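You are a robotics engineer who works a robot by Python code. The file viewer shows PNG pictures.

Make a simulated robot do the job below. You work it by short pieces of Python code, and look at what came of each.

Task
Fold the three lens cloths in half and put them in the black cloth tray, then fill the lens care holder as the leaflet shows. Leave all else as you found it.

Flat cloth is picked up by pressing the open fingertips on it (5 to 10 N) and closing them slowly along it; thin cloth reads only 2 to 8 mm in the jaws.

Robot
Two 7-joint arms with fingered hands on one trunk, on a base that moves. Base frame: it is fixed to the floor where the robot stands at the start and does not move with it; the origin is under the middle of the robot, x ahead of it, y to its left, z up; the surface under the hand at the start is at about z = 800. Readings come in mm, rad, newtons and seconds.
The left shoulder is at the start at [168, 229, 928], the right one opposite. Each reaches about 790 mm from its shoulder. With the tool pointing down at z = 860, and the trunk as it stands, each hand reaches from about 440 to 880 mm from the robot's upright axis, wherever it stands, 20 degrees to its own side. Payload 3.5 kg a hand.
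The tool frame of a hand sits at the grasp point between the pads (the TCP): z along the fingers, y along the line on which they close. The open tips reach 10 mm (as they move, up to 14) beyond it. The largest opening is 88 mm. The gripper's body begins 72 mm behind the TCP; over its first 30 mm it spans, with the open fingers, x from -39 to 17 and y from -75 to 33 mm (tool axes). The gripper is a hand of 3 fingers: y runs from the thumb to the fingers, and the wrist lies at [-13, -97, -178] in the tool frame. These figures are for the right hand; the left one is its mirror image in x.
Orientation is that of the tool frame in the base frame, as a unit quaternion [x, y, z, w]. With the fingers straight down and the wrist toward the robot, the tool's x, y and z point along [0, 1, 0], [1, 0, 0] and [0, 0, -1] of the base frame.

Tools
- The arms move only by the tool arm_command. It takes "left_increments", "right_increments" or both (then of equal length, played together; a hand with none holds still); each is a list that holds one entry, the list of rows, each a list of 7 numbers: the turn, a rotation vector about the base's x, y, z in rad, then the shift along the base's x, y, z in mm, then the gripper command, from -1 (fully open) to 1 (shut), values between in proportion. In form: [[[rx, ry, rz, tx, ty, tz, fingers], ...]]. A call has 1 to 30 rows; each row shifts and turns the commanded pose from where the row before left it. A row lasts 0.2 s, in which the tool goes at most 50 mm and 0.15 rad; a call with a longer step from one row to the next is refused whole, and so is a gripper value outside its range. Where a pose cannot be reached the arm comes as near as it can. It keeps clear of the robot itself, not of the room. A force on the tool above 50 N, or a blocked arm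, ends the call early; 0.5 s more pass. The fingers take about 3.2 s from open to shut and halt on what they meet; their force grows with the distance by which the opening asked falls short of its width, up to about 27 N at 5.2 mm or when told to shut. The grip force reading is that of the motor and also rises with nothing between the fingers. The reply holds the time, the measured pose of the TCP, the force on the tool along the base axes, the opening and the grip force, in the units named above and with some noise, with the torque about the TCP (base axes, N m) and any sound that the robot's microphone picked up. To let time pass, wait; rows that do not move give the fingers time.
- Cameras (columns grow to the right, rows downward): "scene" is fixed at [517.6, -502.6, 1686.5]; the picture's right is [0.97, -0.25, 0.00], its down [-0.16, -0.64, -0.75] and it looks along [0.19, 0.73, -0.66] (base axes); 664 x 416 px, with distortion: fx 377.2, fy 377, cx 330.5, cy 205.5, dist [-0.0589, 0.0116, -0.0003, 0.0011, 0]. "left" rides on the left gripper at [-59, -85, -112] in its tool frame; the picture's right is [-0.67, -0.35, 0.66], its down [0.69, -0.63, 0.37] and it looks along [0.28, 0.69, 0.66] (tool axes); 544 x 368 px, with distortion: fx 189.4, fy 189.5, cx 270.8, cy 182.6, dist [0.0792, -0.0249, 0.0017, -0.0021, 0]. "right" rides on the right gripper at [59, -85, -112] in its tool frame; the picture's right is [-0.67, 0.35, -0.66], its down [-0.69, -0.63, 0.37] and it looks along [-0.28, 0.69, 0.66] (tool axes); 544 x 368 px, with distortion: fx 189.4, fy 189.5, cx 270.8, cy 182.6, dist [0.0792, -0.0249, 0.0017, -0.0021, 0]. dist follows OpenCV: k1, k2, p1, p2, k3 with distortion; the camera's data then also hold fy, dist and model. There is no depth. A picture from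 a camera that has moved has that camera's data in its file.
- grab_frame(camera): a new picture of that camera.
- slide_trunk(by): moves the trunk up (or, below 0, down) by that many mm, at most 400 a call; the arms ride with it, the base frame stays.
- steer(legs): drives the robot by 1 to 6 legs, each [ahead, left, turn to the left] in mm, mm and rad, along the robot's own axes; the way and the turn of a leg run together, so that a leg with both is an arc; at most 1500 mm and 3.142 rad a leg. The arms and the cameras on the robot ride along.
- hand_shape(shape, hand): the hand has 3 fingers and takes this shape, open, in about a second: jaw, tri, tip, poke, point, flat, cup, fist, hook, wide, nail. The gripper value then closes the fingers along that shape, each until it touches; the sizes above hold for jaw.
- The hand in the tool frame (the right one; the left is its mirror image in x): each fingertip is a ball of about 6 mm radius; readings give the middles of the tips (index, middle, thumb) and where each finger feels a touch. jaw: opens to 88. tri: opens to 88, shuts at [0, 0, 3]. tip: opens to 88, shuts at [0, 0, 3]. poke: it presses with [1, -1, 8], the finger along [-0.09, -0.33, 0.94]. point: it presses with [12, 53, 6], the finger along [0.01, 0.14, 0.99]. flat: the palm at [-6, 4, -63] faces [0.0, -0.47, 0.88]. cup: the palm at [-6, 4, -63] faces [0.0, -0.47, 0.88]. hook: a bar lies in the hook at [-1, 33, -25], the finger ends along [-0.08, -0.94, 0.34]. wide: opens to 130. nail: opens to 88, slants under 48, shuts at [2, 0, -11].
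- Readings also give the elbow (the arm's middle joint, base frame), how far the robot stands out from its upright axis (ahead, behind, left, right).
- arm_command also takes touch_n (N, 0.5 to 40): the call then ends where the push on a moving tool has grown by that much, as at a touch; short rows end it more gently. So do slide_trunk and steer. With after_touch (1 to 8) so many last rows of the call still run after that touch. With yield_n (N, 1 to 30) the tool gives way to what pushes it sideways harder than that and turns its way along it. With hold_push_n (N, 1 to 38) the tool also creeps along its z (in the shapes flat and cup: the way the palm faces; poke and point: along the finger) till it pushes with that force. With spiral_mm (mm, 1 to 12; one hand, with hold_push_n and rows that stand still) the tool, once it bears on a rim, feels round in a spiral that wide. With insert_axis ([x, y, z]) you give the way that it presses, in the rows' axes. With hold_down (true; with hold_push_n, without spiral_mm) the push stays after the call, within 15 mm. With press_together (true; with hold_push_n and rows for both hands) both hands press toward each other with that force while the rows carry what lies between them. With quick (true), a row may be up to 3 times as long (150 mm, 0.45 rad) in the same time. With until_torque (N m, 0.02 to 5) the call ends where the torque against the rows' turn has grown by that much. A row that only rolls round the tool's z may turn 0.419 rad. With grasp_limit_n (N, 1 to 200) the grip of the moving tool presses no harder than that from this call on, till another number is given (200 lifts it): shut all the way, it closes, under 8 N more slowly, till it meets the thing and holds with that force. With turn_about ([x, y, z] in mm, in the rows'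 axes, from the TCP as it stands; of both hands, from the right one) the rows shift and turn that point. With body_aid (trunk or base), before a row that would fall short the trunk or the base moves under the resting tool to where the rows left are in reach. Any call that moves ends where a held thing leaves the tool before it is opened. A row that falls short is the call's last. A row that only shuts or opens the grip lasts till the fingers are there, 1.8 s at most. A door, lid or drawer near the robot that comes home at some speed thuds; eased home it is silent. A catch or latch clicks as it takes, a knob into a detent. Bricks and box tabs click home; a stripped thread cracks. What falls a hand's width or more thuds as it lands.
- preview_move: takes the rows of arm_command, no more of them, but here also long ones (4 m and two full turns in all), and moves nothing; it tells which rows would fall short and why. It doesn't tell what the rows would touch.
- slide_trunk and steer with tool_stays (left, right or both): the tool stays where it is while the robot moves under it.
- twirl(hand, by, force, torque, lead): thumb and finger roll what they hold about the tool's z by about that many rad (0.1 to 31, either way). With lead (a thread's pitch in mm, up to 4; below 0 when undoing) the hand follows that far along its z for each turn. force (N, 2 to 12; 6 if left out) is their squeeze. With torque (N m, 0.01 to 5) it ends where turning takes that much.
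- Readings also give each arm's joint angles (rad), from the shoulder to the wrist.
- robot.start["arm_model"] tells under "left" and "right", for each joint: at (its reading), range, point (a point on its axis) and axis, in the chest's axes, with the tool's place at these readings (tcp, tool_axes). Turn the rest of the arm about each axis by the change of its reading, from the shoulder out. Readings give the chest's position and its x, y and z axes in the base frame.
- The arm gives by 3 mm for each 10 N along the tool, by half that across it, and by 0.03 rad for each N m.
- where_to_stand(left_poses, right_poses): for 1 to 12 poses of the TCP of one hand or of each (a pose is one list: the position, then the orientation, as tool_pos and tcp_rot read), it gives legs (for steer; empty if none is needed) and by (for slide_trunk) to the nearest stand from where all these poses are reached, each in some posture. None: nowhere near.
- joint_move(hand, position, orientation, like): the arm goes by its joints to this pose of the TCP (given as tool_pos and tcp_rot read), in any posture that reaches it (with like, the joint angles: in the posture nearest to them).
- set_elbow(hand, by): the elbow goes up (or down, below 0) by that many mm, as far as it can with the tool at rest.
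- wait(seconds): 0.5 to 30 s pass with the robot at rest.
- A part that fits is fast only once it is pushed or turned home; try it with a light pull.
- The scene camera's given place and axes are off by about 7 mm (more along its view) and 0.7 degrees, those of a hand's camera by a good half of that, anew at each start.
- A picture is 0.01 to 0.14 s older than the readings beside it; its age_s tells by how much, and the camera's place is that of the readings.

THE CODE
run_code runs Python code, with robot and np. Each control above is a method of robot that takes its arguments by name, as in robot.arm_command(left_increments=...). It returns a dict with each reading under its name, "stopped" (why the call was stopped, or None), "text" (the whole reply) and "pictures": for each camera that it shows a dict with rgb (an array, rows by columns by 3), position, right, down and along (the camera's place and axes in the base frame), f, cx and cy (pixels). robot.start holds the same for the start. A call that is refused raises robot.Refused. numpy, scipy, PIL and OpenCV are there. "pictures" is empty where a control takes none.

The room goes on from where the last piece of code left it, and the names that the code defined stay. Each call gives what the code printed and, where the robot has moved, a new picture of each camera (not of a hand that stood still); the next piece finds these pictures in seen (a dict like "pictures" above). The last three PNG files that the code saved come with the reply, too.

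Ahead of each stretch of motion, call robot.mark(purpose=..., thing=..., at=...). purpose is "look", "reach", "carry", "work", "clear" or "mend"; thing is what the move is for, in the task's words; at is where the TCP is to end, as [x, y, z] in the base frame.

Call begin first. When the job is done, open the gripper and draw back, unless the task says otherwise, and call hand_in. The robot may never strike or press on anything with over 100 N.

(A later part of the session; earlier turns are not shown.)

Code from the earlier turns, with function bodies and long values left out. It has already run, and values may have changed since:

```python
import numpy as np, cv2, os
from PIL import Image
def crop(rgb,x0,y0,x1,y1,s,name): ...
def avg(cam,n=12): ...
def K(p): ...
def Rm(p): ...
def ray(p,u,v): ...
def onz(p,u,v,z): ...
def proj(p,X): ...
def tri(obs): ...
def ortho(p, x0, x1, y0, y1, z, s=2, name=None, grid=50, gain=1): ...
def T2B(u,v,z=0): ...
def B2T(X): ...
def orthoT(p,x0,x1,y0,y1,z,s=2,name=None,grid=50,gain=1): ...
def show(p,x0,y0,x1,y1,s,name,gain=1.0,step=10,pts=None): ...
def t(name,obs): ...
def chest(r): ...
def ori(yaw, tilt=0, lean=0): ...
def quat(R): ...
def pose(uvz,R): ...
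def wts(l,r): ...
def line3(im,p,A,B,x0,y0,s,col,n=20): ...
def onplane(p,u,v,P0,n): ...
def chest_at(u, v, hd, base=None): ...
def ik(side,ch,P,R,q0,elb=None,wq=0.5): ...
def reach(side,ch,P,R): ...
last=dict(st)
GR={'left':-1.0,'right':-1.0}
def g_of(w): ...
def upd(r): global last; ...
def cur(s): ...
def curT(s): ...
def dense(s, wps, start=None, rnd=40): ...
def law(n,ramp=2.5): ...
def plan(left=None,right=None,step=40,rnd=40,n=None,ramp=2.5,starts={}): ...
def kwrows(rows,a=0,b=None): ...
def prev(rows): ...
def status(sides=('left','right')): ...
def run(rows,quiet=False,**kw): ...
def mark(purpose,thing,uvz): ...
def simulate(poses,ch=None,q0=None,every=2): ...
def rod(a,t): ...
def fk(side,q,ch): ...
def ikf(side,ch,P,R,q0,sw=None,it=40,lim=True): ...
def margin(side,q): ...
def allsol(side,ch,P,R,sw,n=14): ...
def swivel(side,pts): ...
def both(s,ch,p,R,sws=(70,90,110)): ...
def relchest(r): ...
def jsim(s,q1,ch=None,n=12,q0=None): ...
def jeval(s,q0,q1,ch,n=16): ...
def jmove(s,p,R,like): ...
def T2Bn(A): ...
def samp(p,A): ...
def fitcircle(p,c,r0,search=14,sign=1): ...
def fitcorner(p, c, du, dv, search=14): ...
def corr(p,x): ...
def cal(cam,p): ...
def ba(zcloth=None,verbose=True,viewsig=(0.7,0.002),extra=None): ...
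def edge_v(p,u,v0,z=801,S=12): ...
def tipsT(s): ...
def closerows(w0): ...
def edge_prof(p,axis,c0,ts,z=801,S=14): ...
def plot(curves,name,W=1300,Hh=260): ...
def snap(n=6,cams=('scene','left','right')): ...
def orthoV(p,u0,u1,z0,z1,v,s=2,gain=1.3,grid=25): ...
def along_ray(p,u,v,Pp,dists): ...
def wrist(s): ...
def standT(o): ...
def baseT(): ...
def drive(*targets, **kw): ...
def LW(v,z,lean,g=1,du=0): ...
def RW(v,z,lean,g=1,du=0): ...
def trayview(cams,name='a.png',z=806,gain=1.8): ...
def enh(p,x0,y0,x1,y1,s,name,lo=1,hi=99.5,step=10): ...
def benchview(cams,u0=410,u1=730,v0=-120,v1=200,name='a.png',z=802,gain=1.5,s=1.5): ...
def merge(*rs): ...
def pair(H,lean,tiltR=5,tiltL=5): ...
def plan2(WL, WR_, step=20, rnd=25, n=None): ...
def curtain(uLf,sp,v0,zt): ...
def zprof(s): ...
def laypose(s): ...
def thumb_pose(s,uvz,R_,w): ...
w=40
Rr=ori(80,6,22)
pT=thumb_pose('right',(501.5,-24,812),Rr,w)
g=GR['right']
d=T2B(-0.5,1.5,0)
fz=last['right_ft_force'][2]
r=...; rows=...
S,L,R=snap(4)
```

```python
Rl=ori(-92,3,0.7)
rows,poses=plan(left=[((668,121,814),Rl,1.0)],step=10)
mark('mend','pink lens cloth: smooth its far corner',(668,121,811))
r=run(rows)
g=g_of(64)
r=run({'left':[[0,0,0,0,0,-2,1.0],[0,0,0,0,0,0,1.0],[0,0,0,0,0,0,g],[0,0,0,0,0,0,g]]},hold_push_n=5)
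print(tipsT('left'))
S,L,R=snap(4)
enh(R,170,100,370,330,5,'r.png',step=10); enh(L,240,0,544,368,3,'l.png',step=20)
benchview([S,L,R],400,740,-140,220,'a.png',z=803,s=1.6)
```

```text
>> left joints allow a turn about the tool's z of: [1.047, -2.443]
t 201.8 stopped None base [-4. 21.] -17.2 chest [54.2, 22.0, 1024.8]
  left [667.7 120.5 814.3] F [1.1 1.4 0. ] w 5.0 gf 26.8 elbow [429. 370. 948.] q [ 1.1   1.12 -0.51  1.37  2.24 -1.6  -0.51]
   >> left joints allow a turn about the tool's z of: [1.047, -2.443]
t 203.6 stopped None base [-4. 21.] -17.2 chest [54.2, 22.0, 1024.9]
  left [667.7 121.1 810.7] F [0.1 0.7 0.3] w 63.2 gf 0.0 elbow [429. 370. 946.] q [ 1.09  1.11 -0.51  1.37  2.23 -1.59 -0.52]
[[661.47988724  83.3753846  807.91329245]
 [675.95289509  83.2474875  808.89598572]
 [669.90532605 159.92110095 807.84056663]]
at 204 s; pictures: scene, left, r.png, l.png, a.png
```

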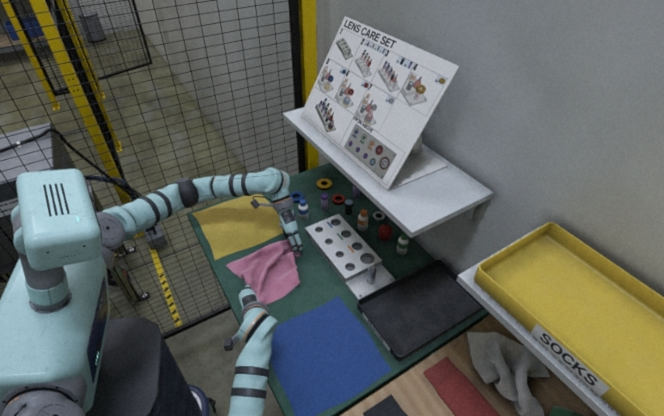

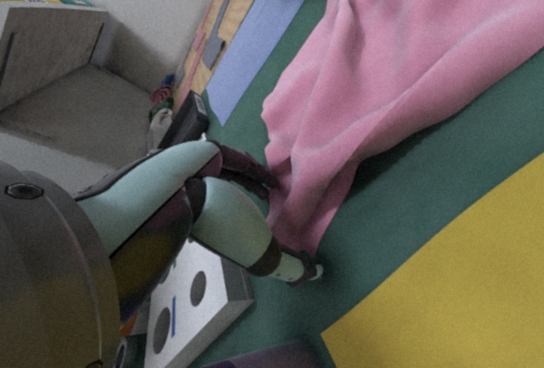

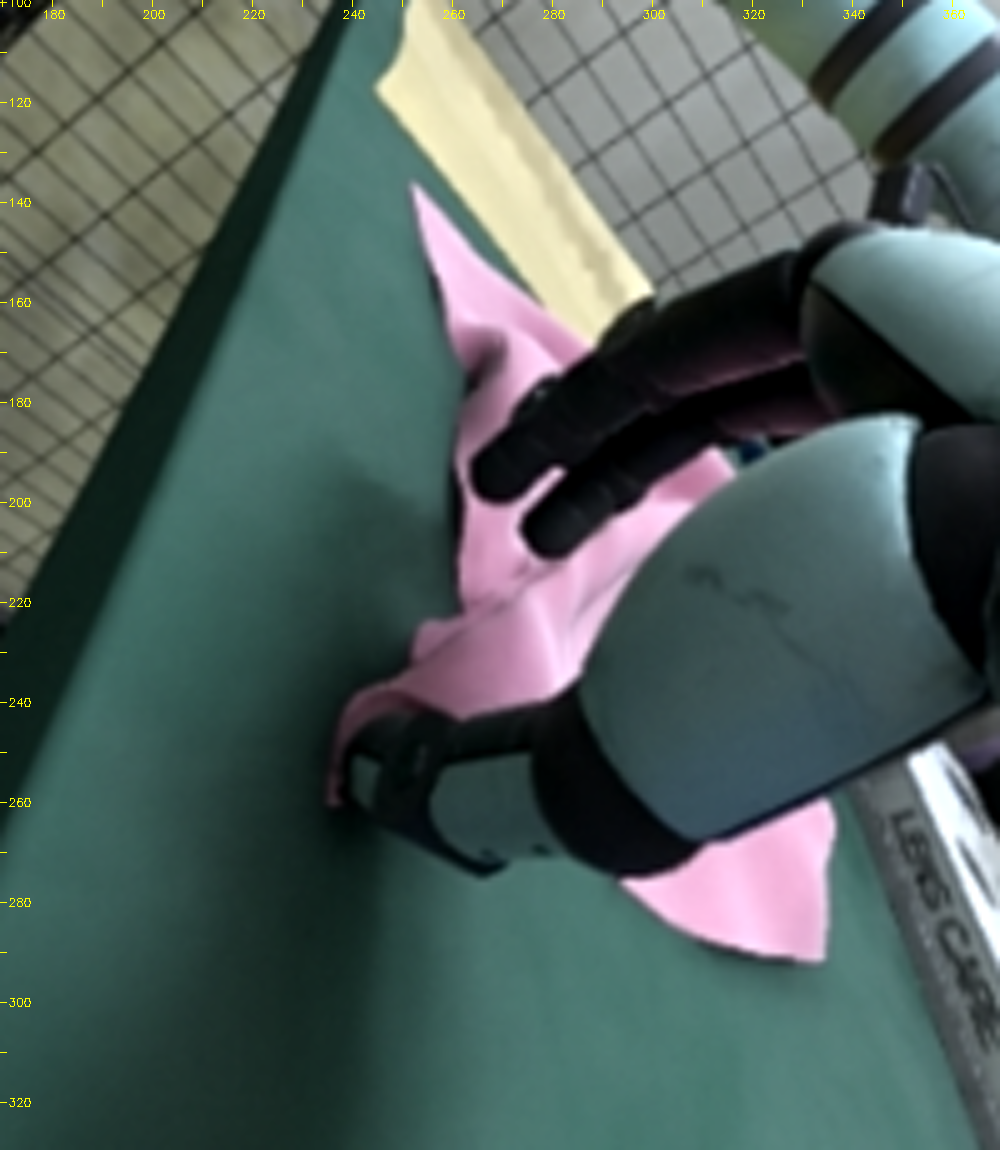

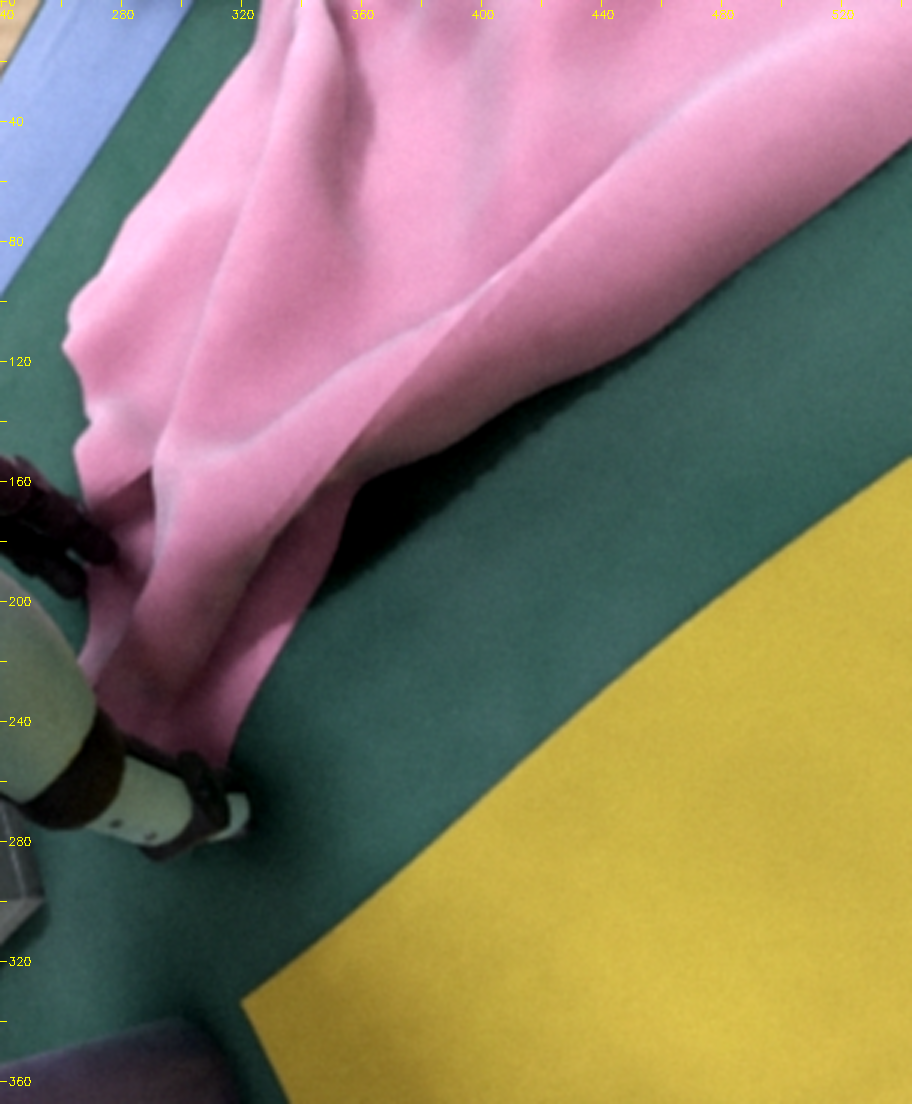

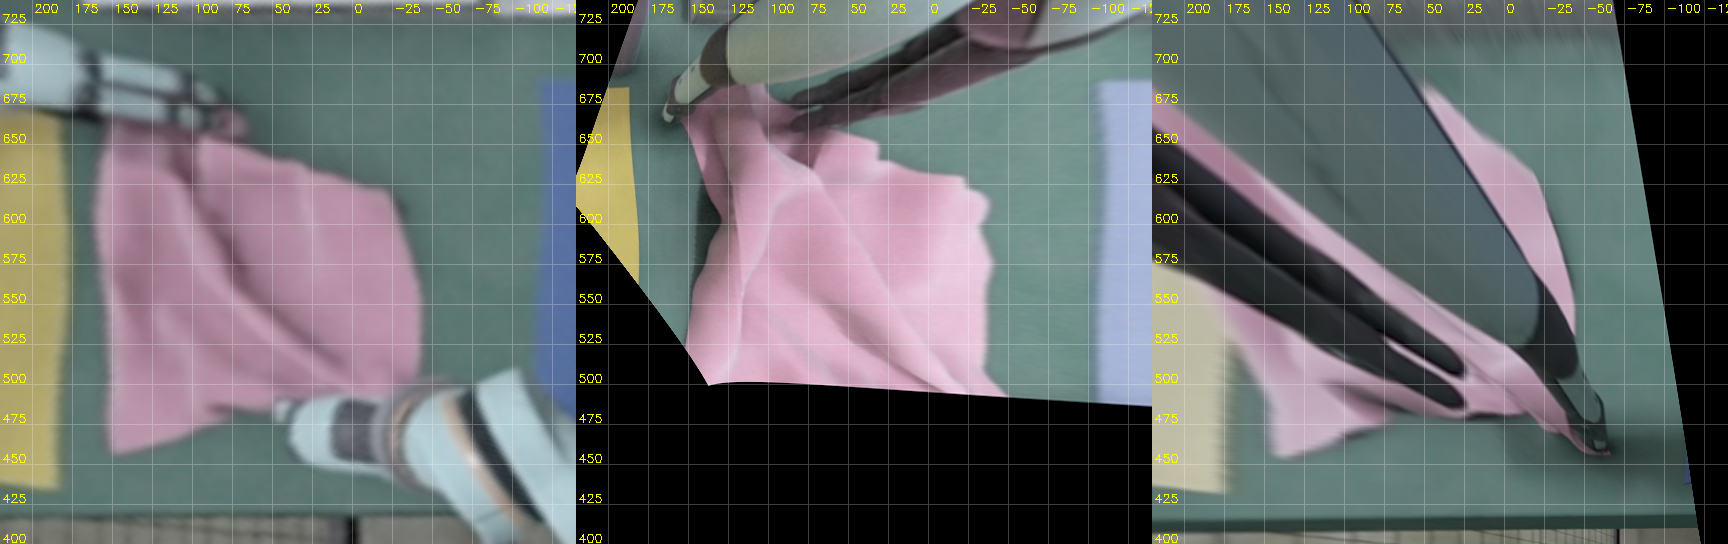

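```python
w=40; g=g_of(w); Rl=ori(-80,5,14)
pT=thumb_pose('left',(603,-6,822),Rl,w); pl=curT('left')
rows,poses=plan(left=[((pl[0],pl[1]-3,845),cur('left')[1],GR['left']),((pT[0]+4,pT[1]+10,852),Rl,g),(tuple(pT),Rl,g)],step=28,rnd=25)
o=prev(rows)
mark('mend','pink lens cloth: draw its fourth corner out',pT)
r=run(rows)
if r['stopped']:
    rows,poses=plan(left=[((curT('left')[0],curT('left')[1]-3,845),cur('left')[1],GR['left']),((pT[0]+4,pT[1]+10,852),Rl,g),(tuple(pT),Rl,g)],step=28,rnd=25); r=run(rows)
print(tipsT('left'))
S,L,R=snap(4)
enh(S,225,225,310,310,11,'s.png'); enh(L,220,60,544,368,3,'l.png',step=20)
benchview([S,L,R],400,740,-140,220,'a.png',z=803,s=1.6)
```

```text
preview: 10 rows every row is in reach
left fingertips at the last pose, as now bent (base frame): [[601.0, 115.0, 836.0], [614.0, 122.0, 838.0], [572.0, 184.0, 818.0]]
   >> left joints allow a turn about the tool's z of: [4.189, -1.92]
t 206.0 stopped None base [-4. 21.] -17.2 chest [54.3, 21.6, 1024.8]
  left [606.4 -31.7 830.5] F [1.4 1.5 0.1] w 40.4 gf 0.2 elbow [434. 340. 914.] q [ 1.08  0.98 -0.56  1.78  1.73 -1.16 -0.03]
[[605.9311115  -58.57496359 833.12097856]
 [619.6633025  -56.07985894 834.22614055]
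 [602.71708363  -6.14037526 822.69342033]]
at 206 s; pictures: scene, left, s.png, l.png, a.png
```

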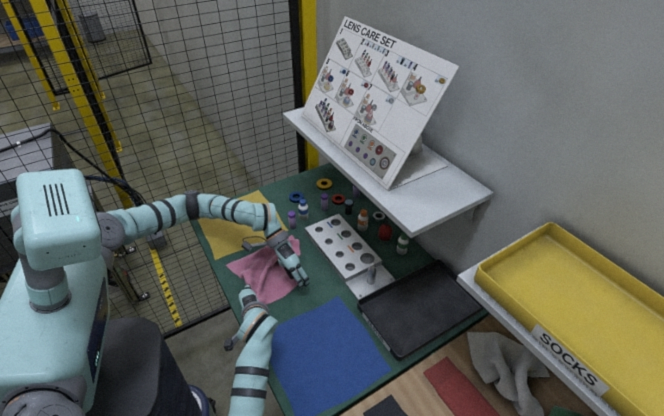

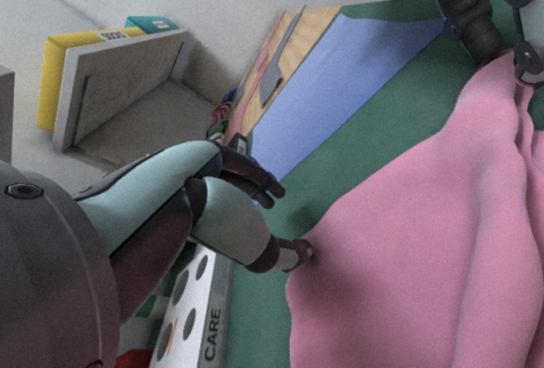

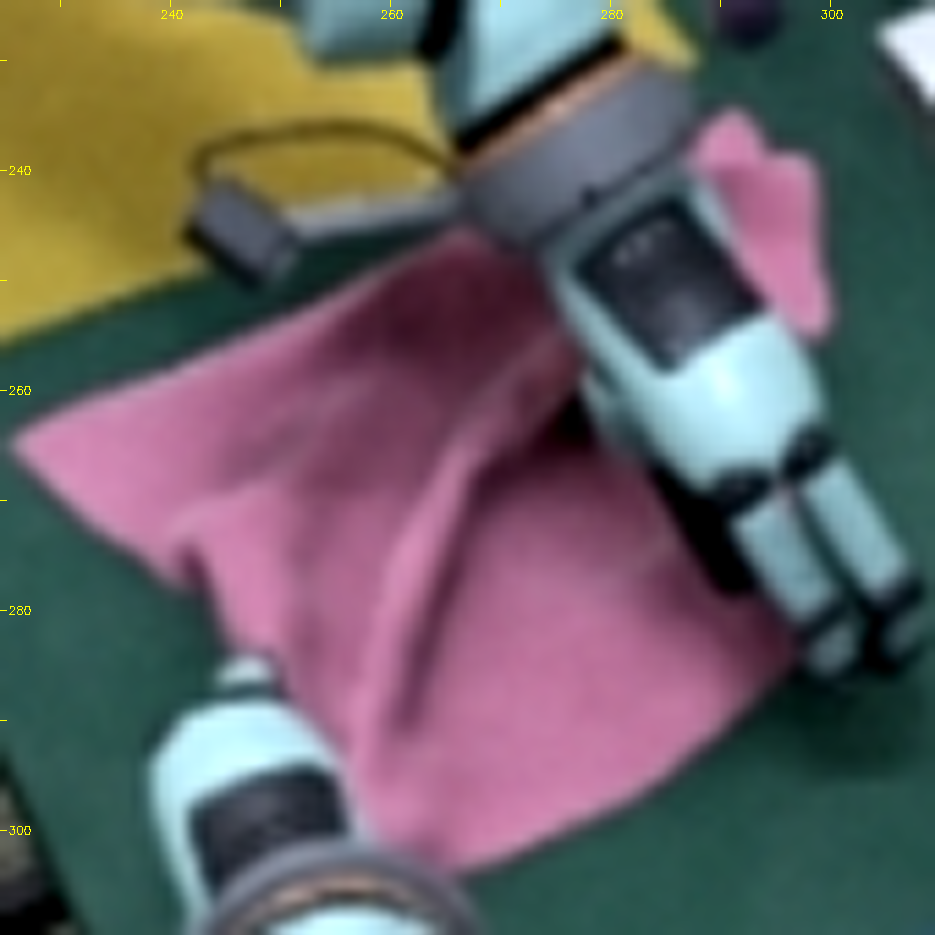

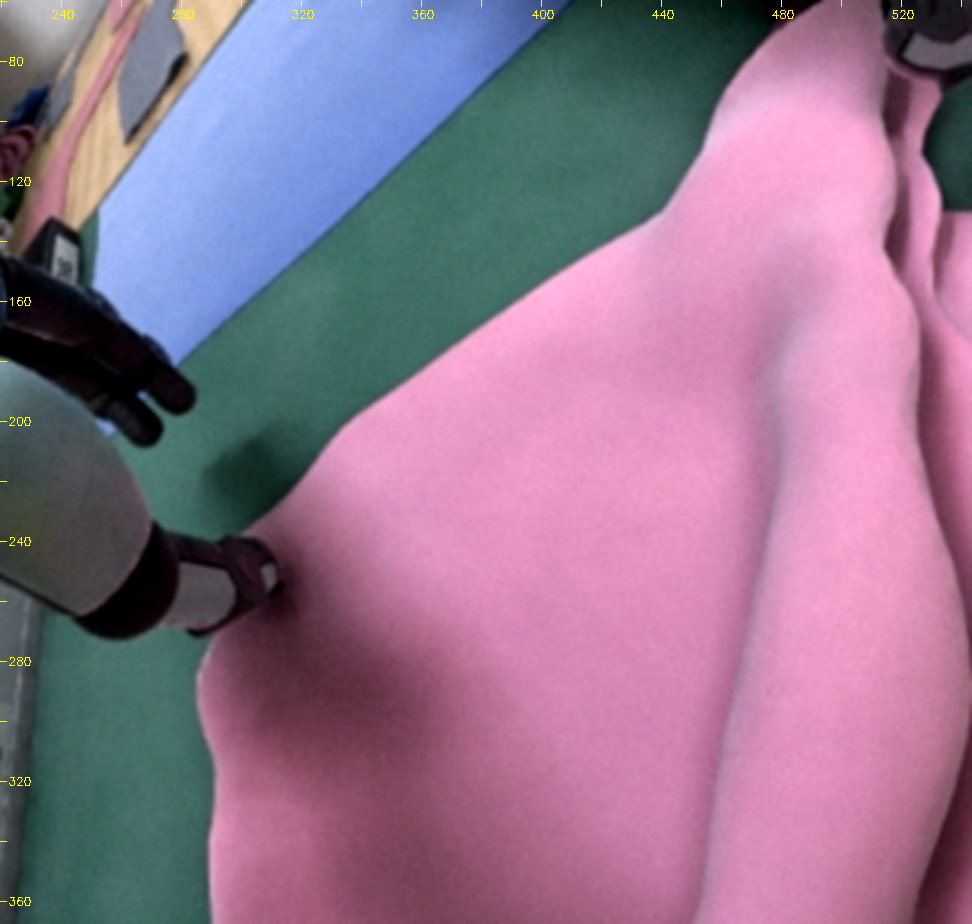

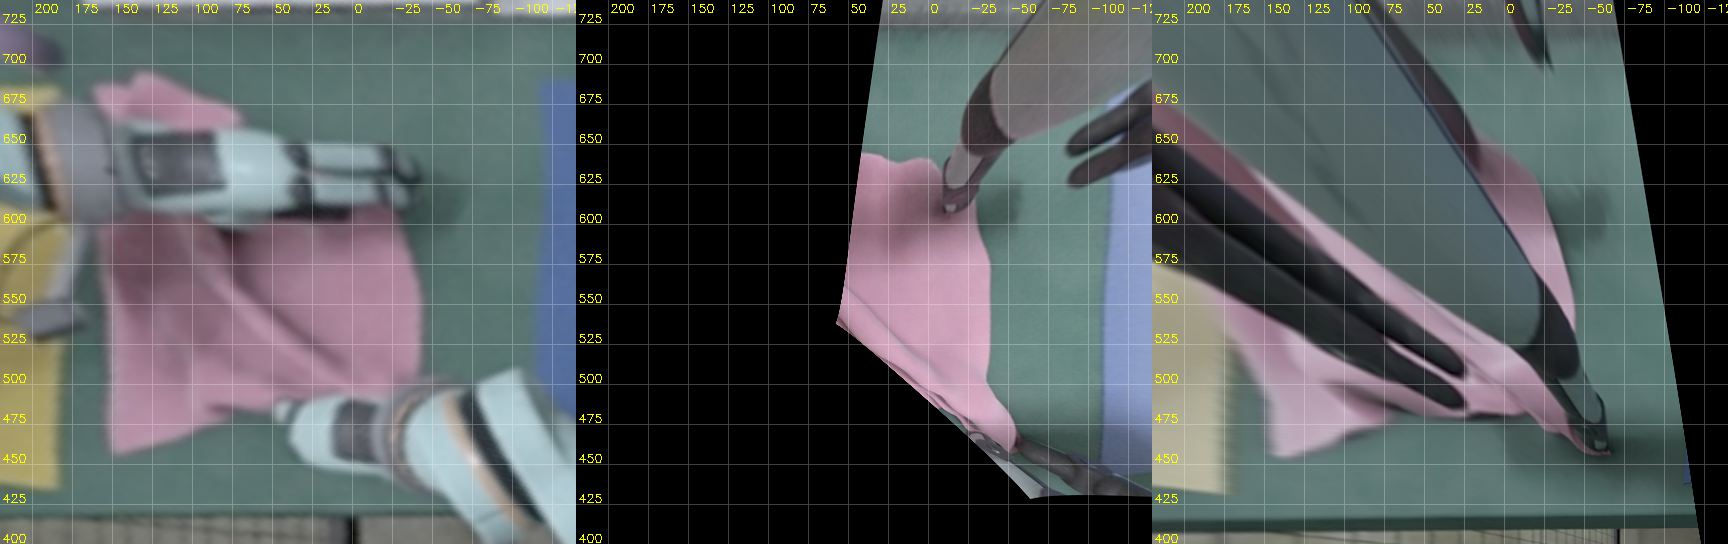

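```python
g=GR['left']; Rl=cur('left')[1]
pT=thumb_pose('left',(603,-6,811),Rl,40)
rows,poses=plan(left=[(tuple(pT),Rl,g)],step=8)
r=run(rows,quiet=True)
r=run({'left':[[0,0,0,0,0,-2.5,g],[0,0,0,0,0,0,g],[0,0,0,0,0,0,g],[0,0,0,0,0,0,g]]},hold_push_n=7)
print(tipsT('left'))
fz=last['left_ft_force'][2]
if 2.5<abs(fz)<11 and not r['stopped']:
    pl=curT('left')
    rows,poses=plan(left=[((pl[0]+68,pl[1]-46,pl[2]),cur('left')[1],g)],step=11)
    o=prev(rows)
    if 'every row' in o['text']: r=run(rows)
    print(tipsT('left'))
S,L,R=snap(4)
enh(S,215,215,335,320,8,'s.png'); enh(L,220,0,544,368,3,'l.png',step=20)
benchview([S,L,R],400,740,-140,220,'a.png',z=803,s=1.6)
```

```text
>> left joints allow a turn about the tool's z of: [4.014, -1.92]
   >> left joints allow a turn about the tool's z of: [4.014, -1.92]
t 207.7 stopped None base [-4. 21.] -17.2 chest [53.0, 21.5, 1025.1]
  left [606.8 -30.9 816.7] F [-0.9  2.3  7.7] w 40.4 gf 0.0 elbow [431. 340. 907.] q [ 1.05  0.96 -0.57  1.76  1.71 -1.14 -0.06]
[[606.25529021 -57.84673416 819.2585301 ]
 [619.99088626 -55.36143129 820.34327465]
 [603.04901374  -5.3860497  808.96064795]]
preview: 10 rows every row is in reach
left fingertips at the last pose, as now bent (base frame): [[675.0, 102.0, 816.0], [687.0, 108.0, 817.0], [657.0, 150.0, 805.0]]
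   >> left joints allow a turn about the tool's z of: [1.047, -2.443]
t 210.2 stopped None base [-4. 21.] -17.2 chest [53.4, 21.1, 1025.0]
  left [674.3 -76.7 816.7] F [-4.3  2.3  6.3] w 39.8 gf 0.0 elbow [458. 268. 913.] q [ 1.24  0.76 -0.61  1.36  1.76 -1.17 -0.25]
[[ 673.91158948 -103.58881307  819.43164855]
 [ 687.63557761 -101.04007415  820.51612056]
 [ 671.55154803  -51.17129717  809.53800256]]
at 210 s; pictures: scene, left, s.png, l.png, a.png
```

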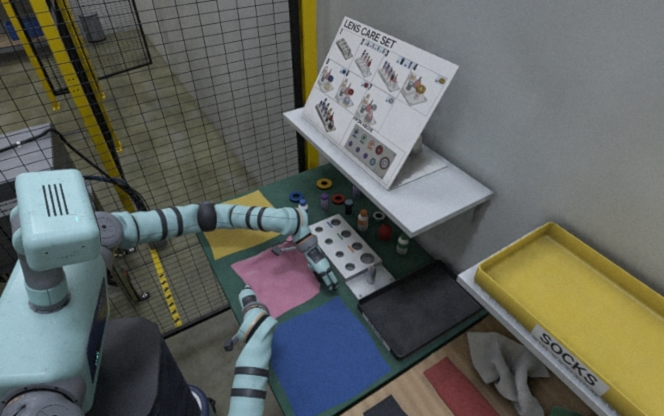

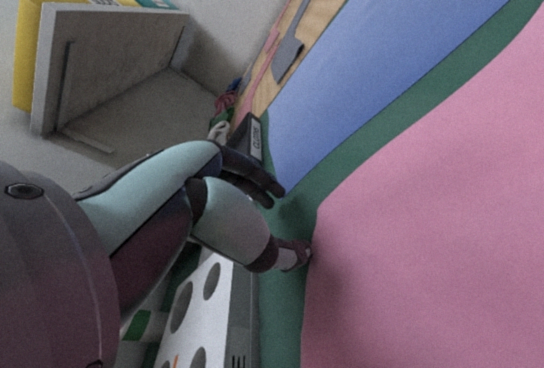

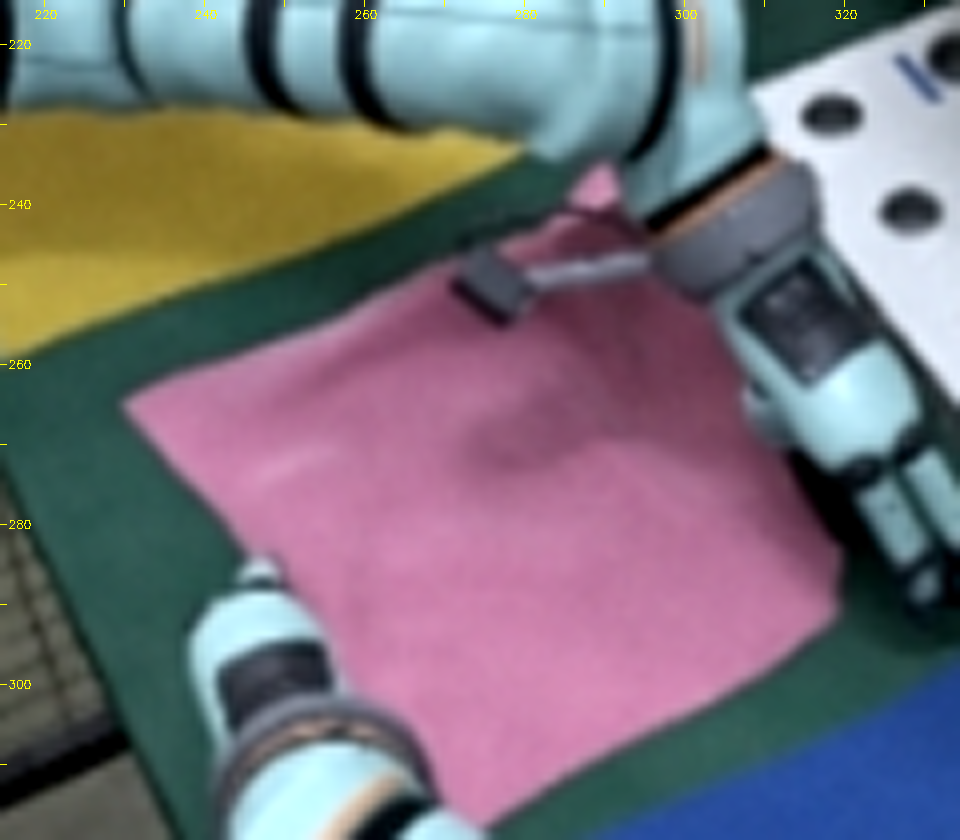

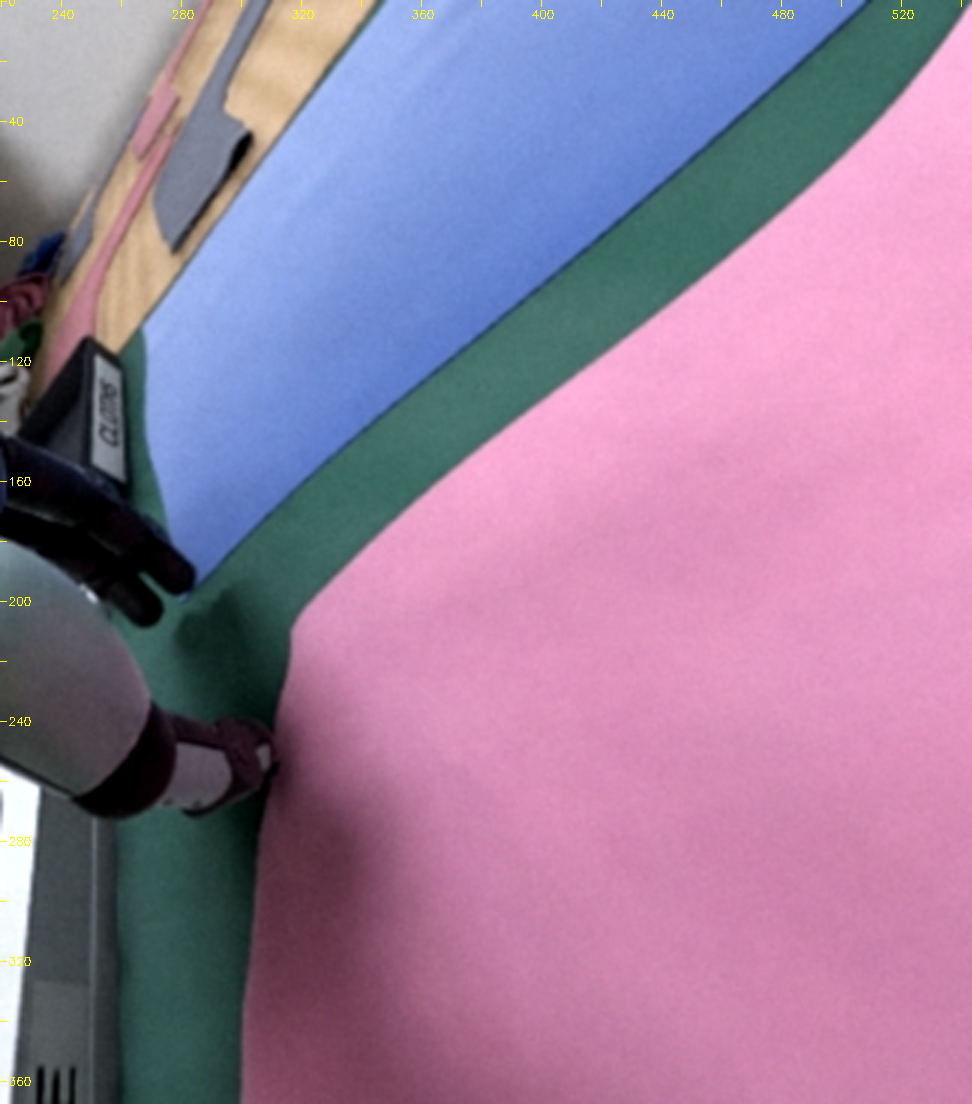

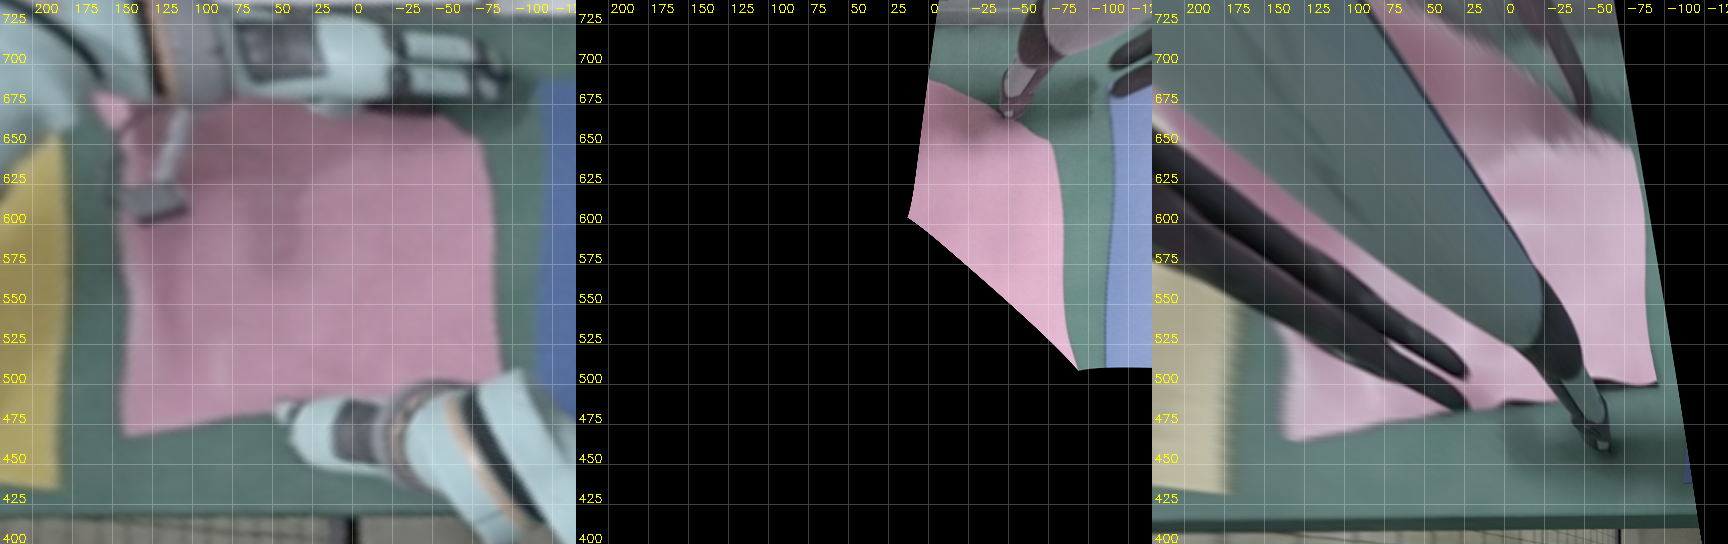

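```python
pl=curT('left'); pr=curT('right')
rowsL,poses=plan(left=[((pl[0]-2,pl[1]+3,845),cur('left')[1],GR['left']),((655,90,880),ori(-85,5,8),g_of(50))],step=34,rnd=25)
rowsR,poses=plan(right=[((pr[0],pr[1]+3,842),cur('right')[1],GR['right']),((462,60,860),ori(88,4,8),g_of(50))],n=len(rowsL['left']),rnd=20)
rows=merge(rowsL,rowsR)
o=prev(rows)
mark('mend','pink lens cloth: reach its leading corners',(655,90,880))
r=run(rows)
if r['stopped']:
    rowsL,poses=plan(left=[((curT('left')[0]-2,curT('left')[1]+3,845),cur('left')[1],GR['left']),((655,90,880),ori(-85,5,8),g_of(50))],step=34,rnd=25)
    rowsR,poses=plan(right=[((curT('right')[0],curT('right')[1]+3,842),cur('right')[1],GR['right']),((462,60,860),ori(88,4,8),g_of(50))],n=len(rowsL['left']),rnd=20)
    r=run(merge(rowsL,rowsR))
S,L,R=snap(4)
enh(S,215,215,335,320,8,'s.png')
Image.fromarray(np.hstack([show(L,200,0,544,368,2.4,None,1.3,50),show(R,150,100,420,368,3.2955,None,1.3,50)[:883]])).save('h.png')
benchview([S,L,R],400,760,-140,220,'a.png',z=803,s=1.6)
```

```text
preview: 8 rows every row is in reach
left fingertips at the last pose, as now bent (base frame): [[605.0, 255.0, 877.0], [618.0, 260.0, 878.0], [591.0, 305.0, 871.0]]
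right fingertips at the last pose, as now bent (base frame): [[412.0, 220.0, 858.0], [426.0, 223.0, 858.0], [431.0, 170.0, 852.0]]
   >> left joints allow a turn about the tool's z of: [1.047, -2.269] | right joints allow a turn about the tool's z of: [0.524, -1.396]
t 212.3 stopped None base [-4. 21.] -17.2 chest [54.8, 22.1, 1024.8]
  left [656.4  89.2 877.2] F [ 0.5  0.3 -0.1] w 49.4 gf 0.0 elbow [425. 382. 962.] q [ 1.1   1.18 -0.44  1.55  2.21 -1.46 -0.33]
  right [462.   60.5 858.6] F [-1.7 -1.2 -1. ] w 51.0 gf 0.1 elbow [ 328. -309.  953.] q [ 1.59  0.35 -0.98  1.62 -1.99  1.27  2.41]
at 212 s; pictures: scene, right, left, s.png, h.png, a.png
```

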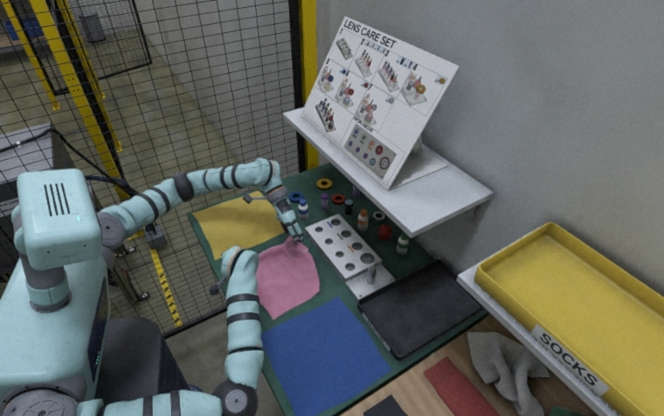

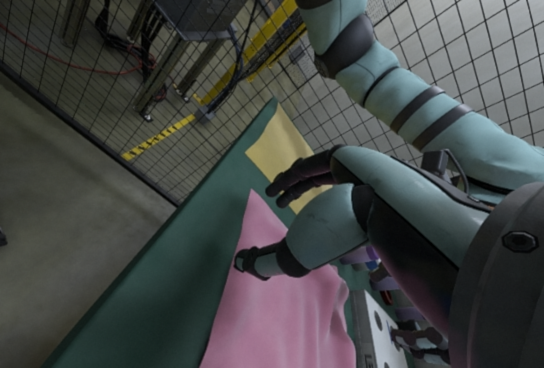

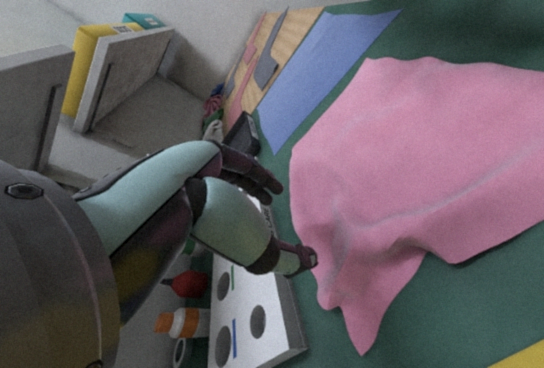

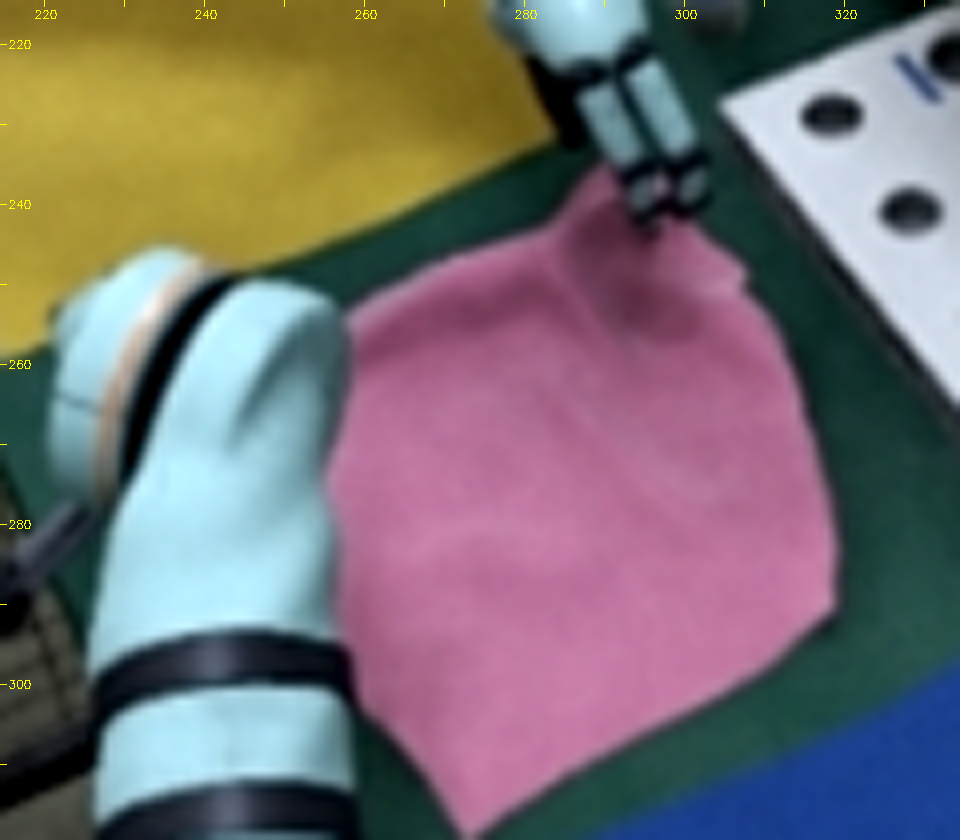

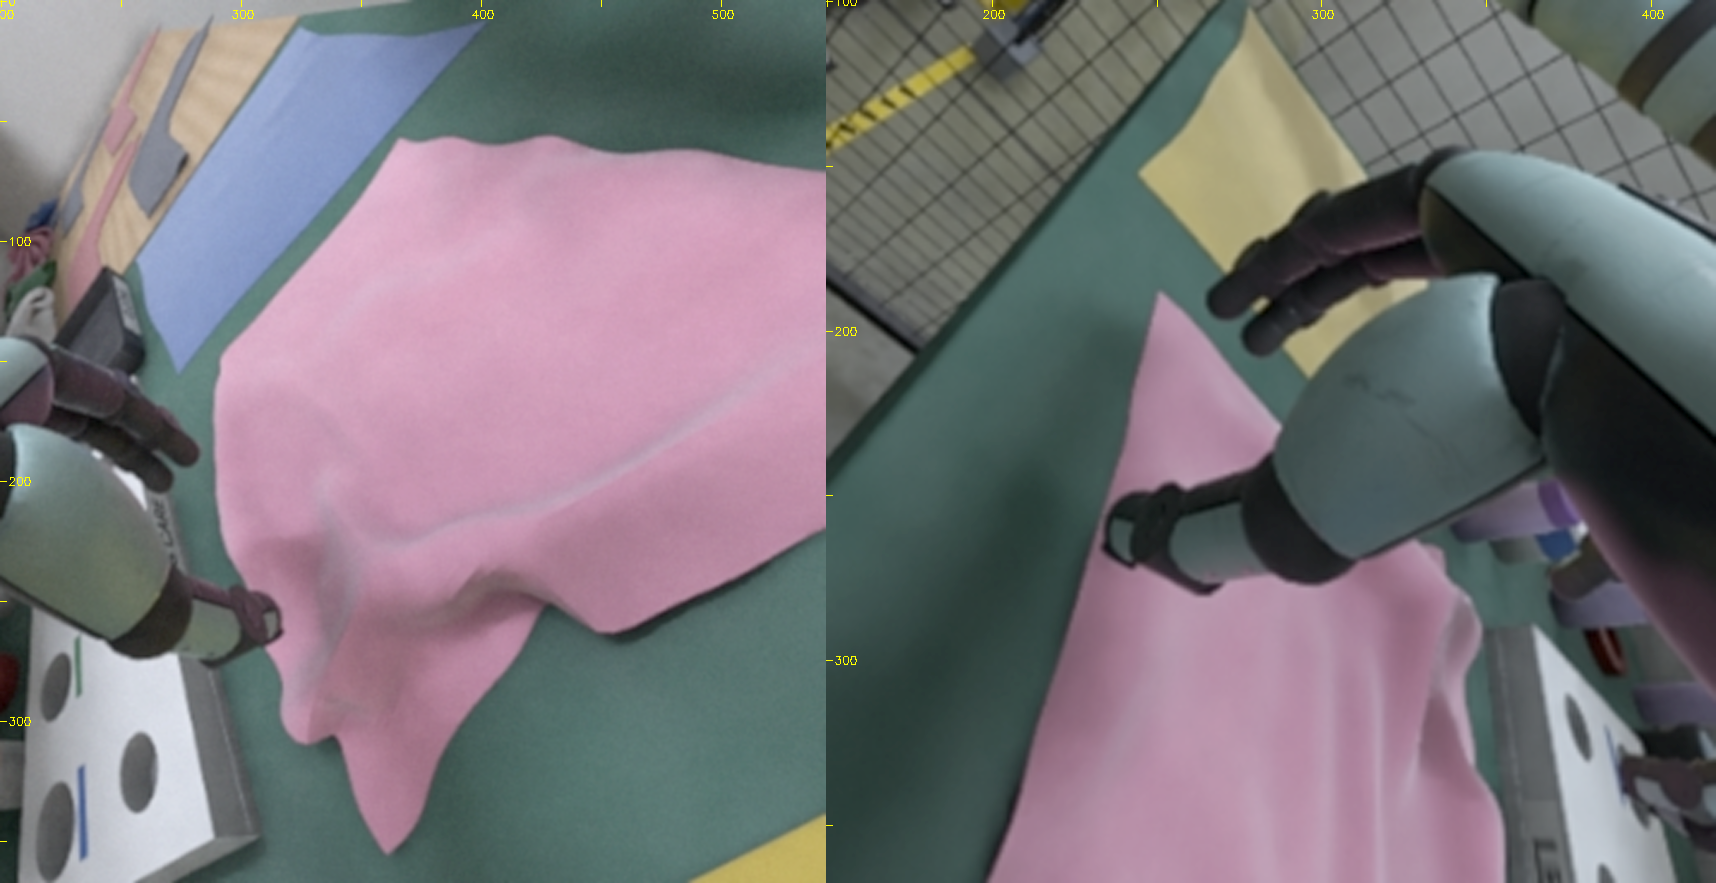

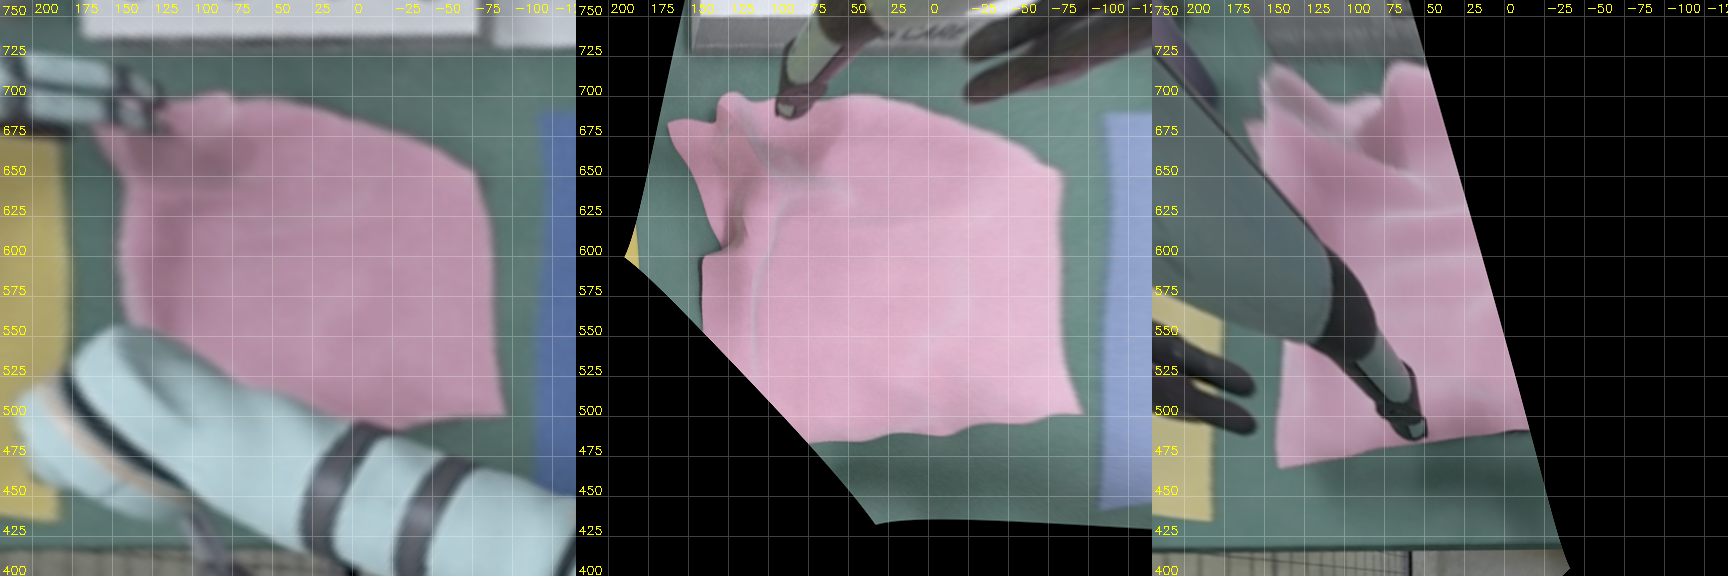

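```python
for n_,p,(x,y) in (('N',R,(250.5,188.3)),('A',L,(365.5,57.5)),('A',S,(273,319)),('e',R,(240,235)),('e',R,(226,290)),('e',R,(205,355)),('F0',L,(293,147)),('F0',S,(319,289.5))):
    print(n_,np.round(B2T(onz(p,x,y,802.5)),1))
w=60; g=g_of(w)
def tip_pose(uvz,R_,tip): return np.array(uvz,float)-B2T(R_@np.array(tip,float))
thL=[0,-(w/2+6.5),2.3]; fiR=[-2,w/2+6.5,2.8]
RlA=ori(8,0,10); RrA=ori(188,0,-10)
pL=tip_pose((560,115,813),RlA,thL); pR=tip_pose((585,-53,812),RrA,fiR); print(pL,pR)
dd=np.array([-np.cos(np.radians(8)),-np.sin(np.radians(8)),0])*90
RlB=ori(8,0,0.3); RrB=ori(188,0,0.3)
pL2=tip_pose(np.array([560,115,808.])+dd,RlB,thL); pR2=tip_pose(np.array([585,-53,808.])+dd,RrB,fiR); print(pL2,pR2)
WL=[((pL[0]+10,pL[1],865),ori(-5,0,10),g),(tuple(pL),RlA,g),(tuple(pL+dd),RlA,g),(tuple(pL2),RlB,g),((pL2[0]+10,pL2[1]-5,900),ori(0,0,8),1),((600,60,953),ori(-50,3,20),1),((660,0,953),ori(-90,4,31),1)]
WRr=[((pR[0]-10,pR[1]+5,865),ori(175,0,-10),g),(tuple(pR),RrA,g),(tuple(pR+dd),RrA,g),(tuple(pR2),RrB,g),((pR2[0]-10,pR2[1],900),ori(178,0,0),1),((495,-65,953),ori(130,0,15),1),((485,0,953),ori(90,3,31),1)]
r2,p2=plan2(WL,WRr,step=45,rnd=5)
o=prev(r2); simulate(p2,every=3)
```

```text
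N [467.8 140.7 802.5]
A [501.8 -96.7 802.5]
A [502.3 -92.9 802.5]
e [480.9  78.1 802.5]
e [489.7  29.3 802.5]
e [493.2  -9.4 802.5]
F0 [649.8 -82.  802.5]
F0 [654.7 -73.1 802.5]
[595.20016005 119.94705988 821.60321632] [620.39252713 -50.04555984 821.09562019]
[507.00823734 107.55249344 810.49108115] [532.31302708 -62.4243263  810.60884894]
preview: 22 rows right hand would fall short: row 5, 6, 7, 8, 9, 10, 11, 12, 13, 14, 15, 16 (row 5: the arm is stretched; short by 4.0 mm and 0.035 rad; another posture of the arm reaches the last pose; with body_aid the robot looks for a place from which the rows are in reach)
left fingertips at the last pose, as now bent (base frame): [[633.0, 168.0, 965.0], [646.0, 172.0, 966.0], [624.0, 221.0, 934.0]]
right fingertips at the last pose, as now bent (base frame): [[450.0, 170.0, 965.0], [463.0, 174.0, 965.0], [472.0, 121.0, 933.0]]
left 0 tcp [654.  91. 877.] err 0.0 elb [422. 387. 960.] wr [ 635.  211. 1039.] [ 1.08  1.19 -0.44  1.57  2.15 -1.4  -0.28]
left 3 tcp [634. 103. 872.] err 0.0 elb [390. 423. 953.] wr [ 555.  202. 1031.] [ 0.87  1.27 -0.32  1.95  1.6  -1.24  0.51]
left 6 tcp [611. 116. 866.] err 0.0 elb [393. 418. 948.] wr [ 492.  159. 1025.] [ 0.89  1.25 -0.39  2.2   1.28 -1.7   1.52]
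left 9 tcp [544. 113. 822.] err 0.0 elb [408. 389. 923.] wr [417. 108. 980.] [ 0.95  1.14 -0.65  2.41  1.4  -2.39  2.45]
left 12 tcp [514. 104. 870.] err 0.1 elb [419. 375. 924.] wr [ 400.  112. 1038.] [ 1.    1.09 -0.45  2.48  1.89 -2.72  2.61]
left 15 tcp [565.  78. 931.] err 0.0 elb [405. 331. 853.] wr [ 448.  156. 1077.] [ 0.88  0.78  0.02  2.34  1.53 -2.25  1.36]
left 18 tcp [623.  37. 953.] err 0.0 elb [419. 248. 835.] wr [ 563.  187. 1076.] [ 1.01  0.49  0.29  1.9   1.73 -2.04  0.36]
left 21 tcp [660.   0. 953.] err 0.0 elb [446. 203. 873.] wr [ 665.  175. 1056.] [ 1.21  0.42  0.37  1.4   2.02 -2.15 -0.11]
right 0 tcp [469.  56. 859.] err 0.0 elb [ 331. -305.  957.] wr [ 472.  -64. 1023.] [ 1.61  0.34 -0.98  1.54 -1.92  1.31  2.25]
right 3 tcp [528.  14. 861.] err 0.0 elb [ 348. -234. 1017.] wr [ 580.  -66. 1040.] [ 1.86  0.16 -1.09  0.83 -1.71  1.84  1.06]
right 6 tcp [592. -32. 864.] err 55.7 elb [ 334. -146. 1048.] wr [ 609.  -62. 1060.] [ 2.08 -0.07 -1.49  0.2  -1.81  2.29 -0.13]
right 9 tcp [569. -57. 821.] err 29.7 elb [ 332. -137. 1026.] wr [ 604.  -45. 1018.] [ 2.03 -0.13 -1.64  0.2  -1.98  2.41 -0.62]
right 12 tcp [526. -62. 870.] err 18.1 elb [ 333. -142. 1048.] wr [ 606.  -53. 1051.] [ 2.17 -0.12 -2.41  0.22 -1.4   2.83 -0.9 ]
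right 15 tcp [507. -64. 931.] err 0.0 elb [ 339. -188. 1093.] wr [ 617. -117. 1092.] [ 2.24  0.08 -2.29  0.4  -0.96  2.65 -0.2 ]
right 18 tcp [491. -40. 953.] err 0.0 elb [ 307. -260. 1188.] wr [ 562. -177. 1085.] [ 2.47  0.42 -2.36  1.16  0.08  1.63  0.62]
right 21 tcp [485.   0. 953.] err 0.0 elb [ 283. -285. 1219.] wr [ 492. -175. 1056.] [ 2.55  0.54 -2.35  1.58  0.72  1.04  0.65]
at 212 s; pictures: scene
```

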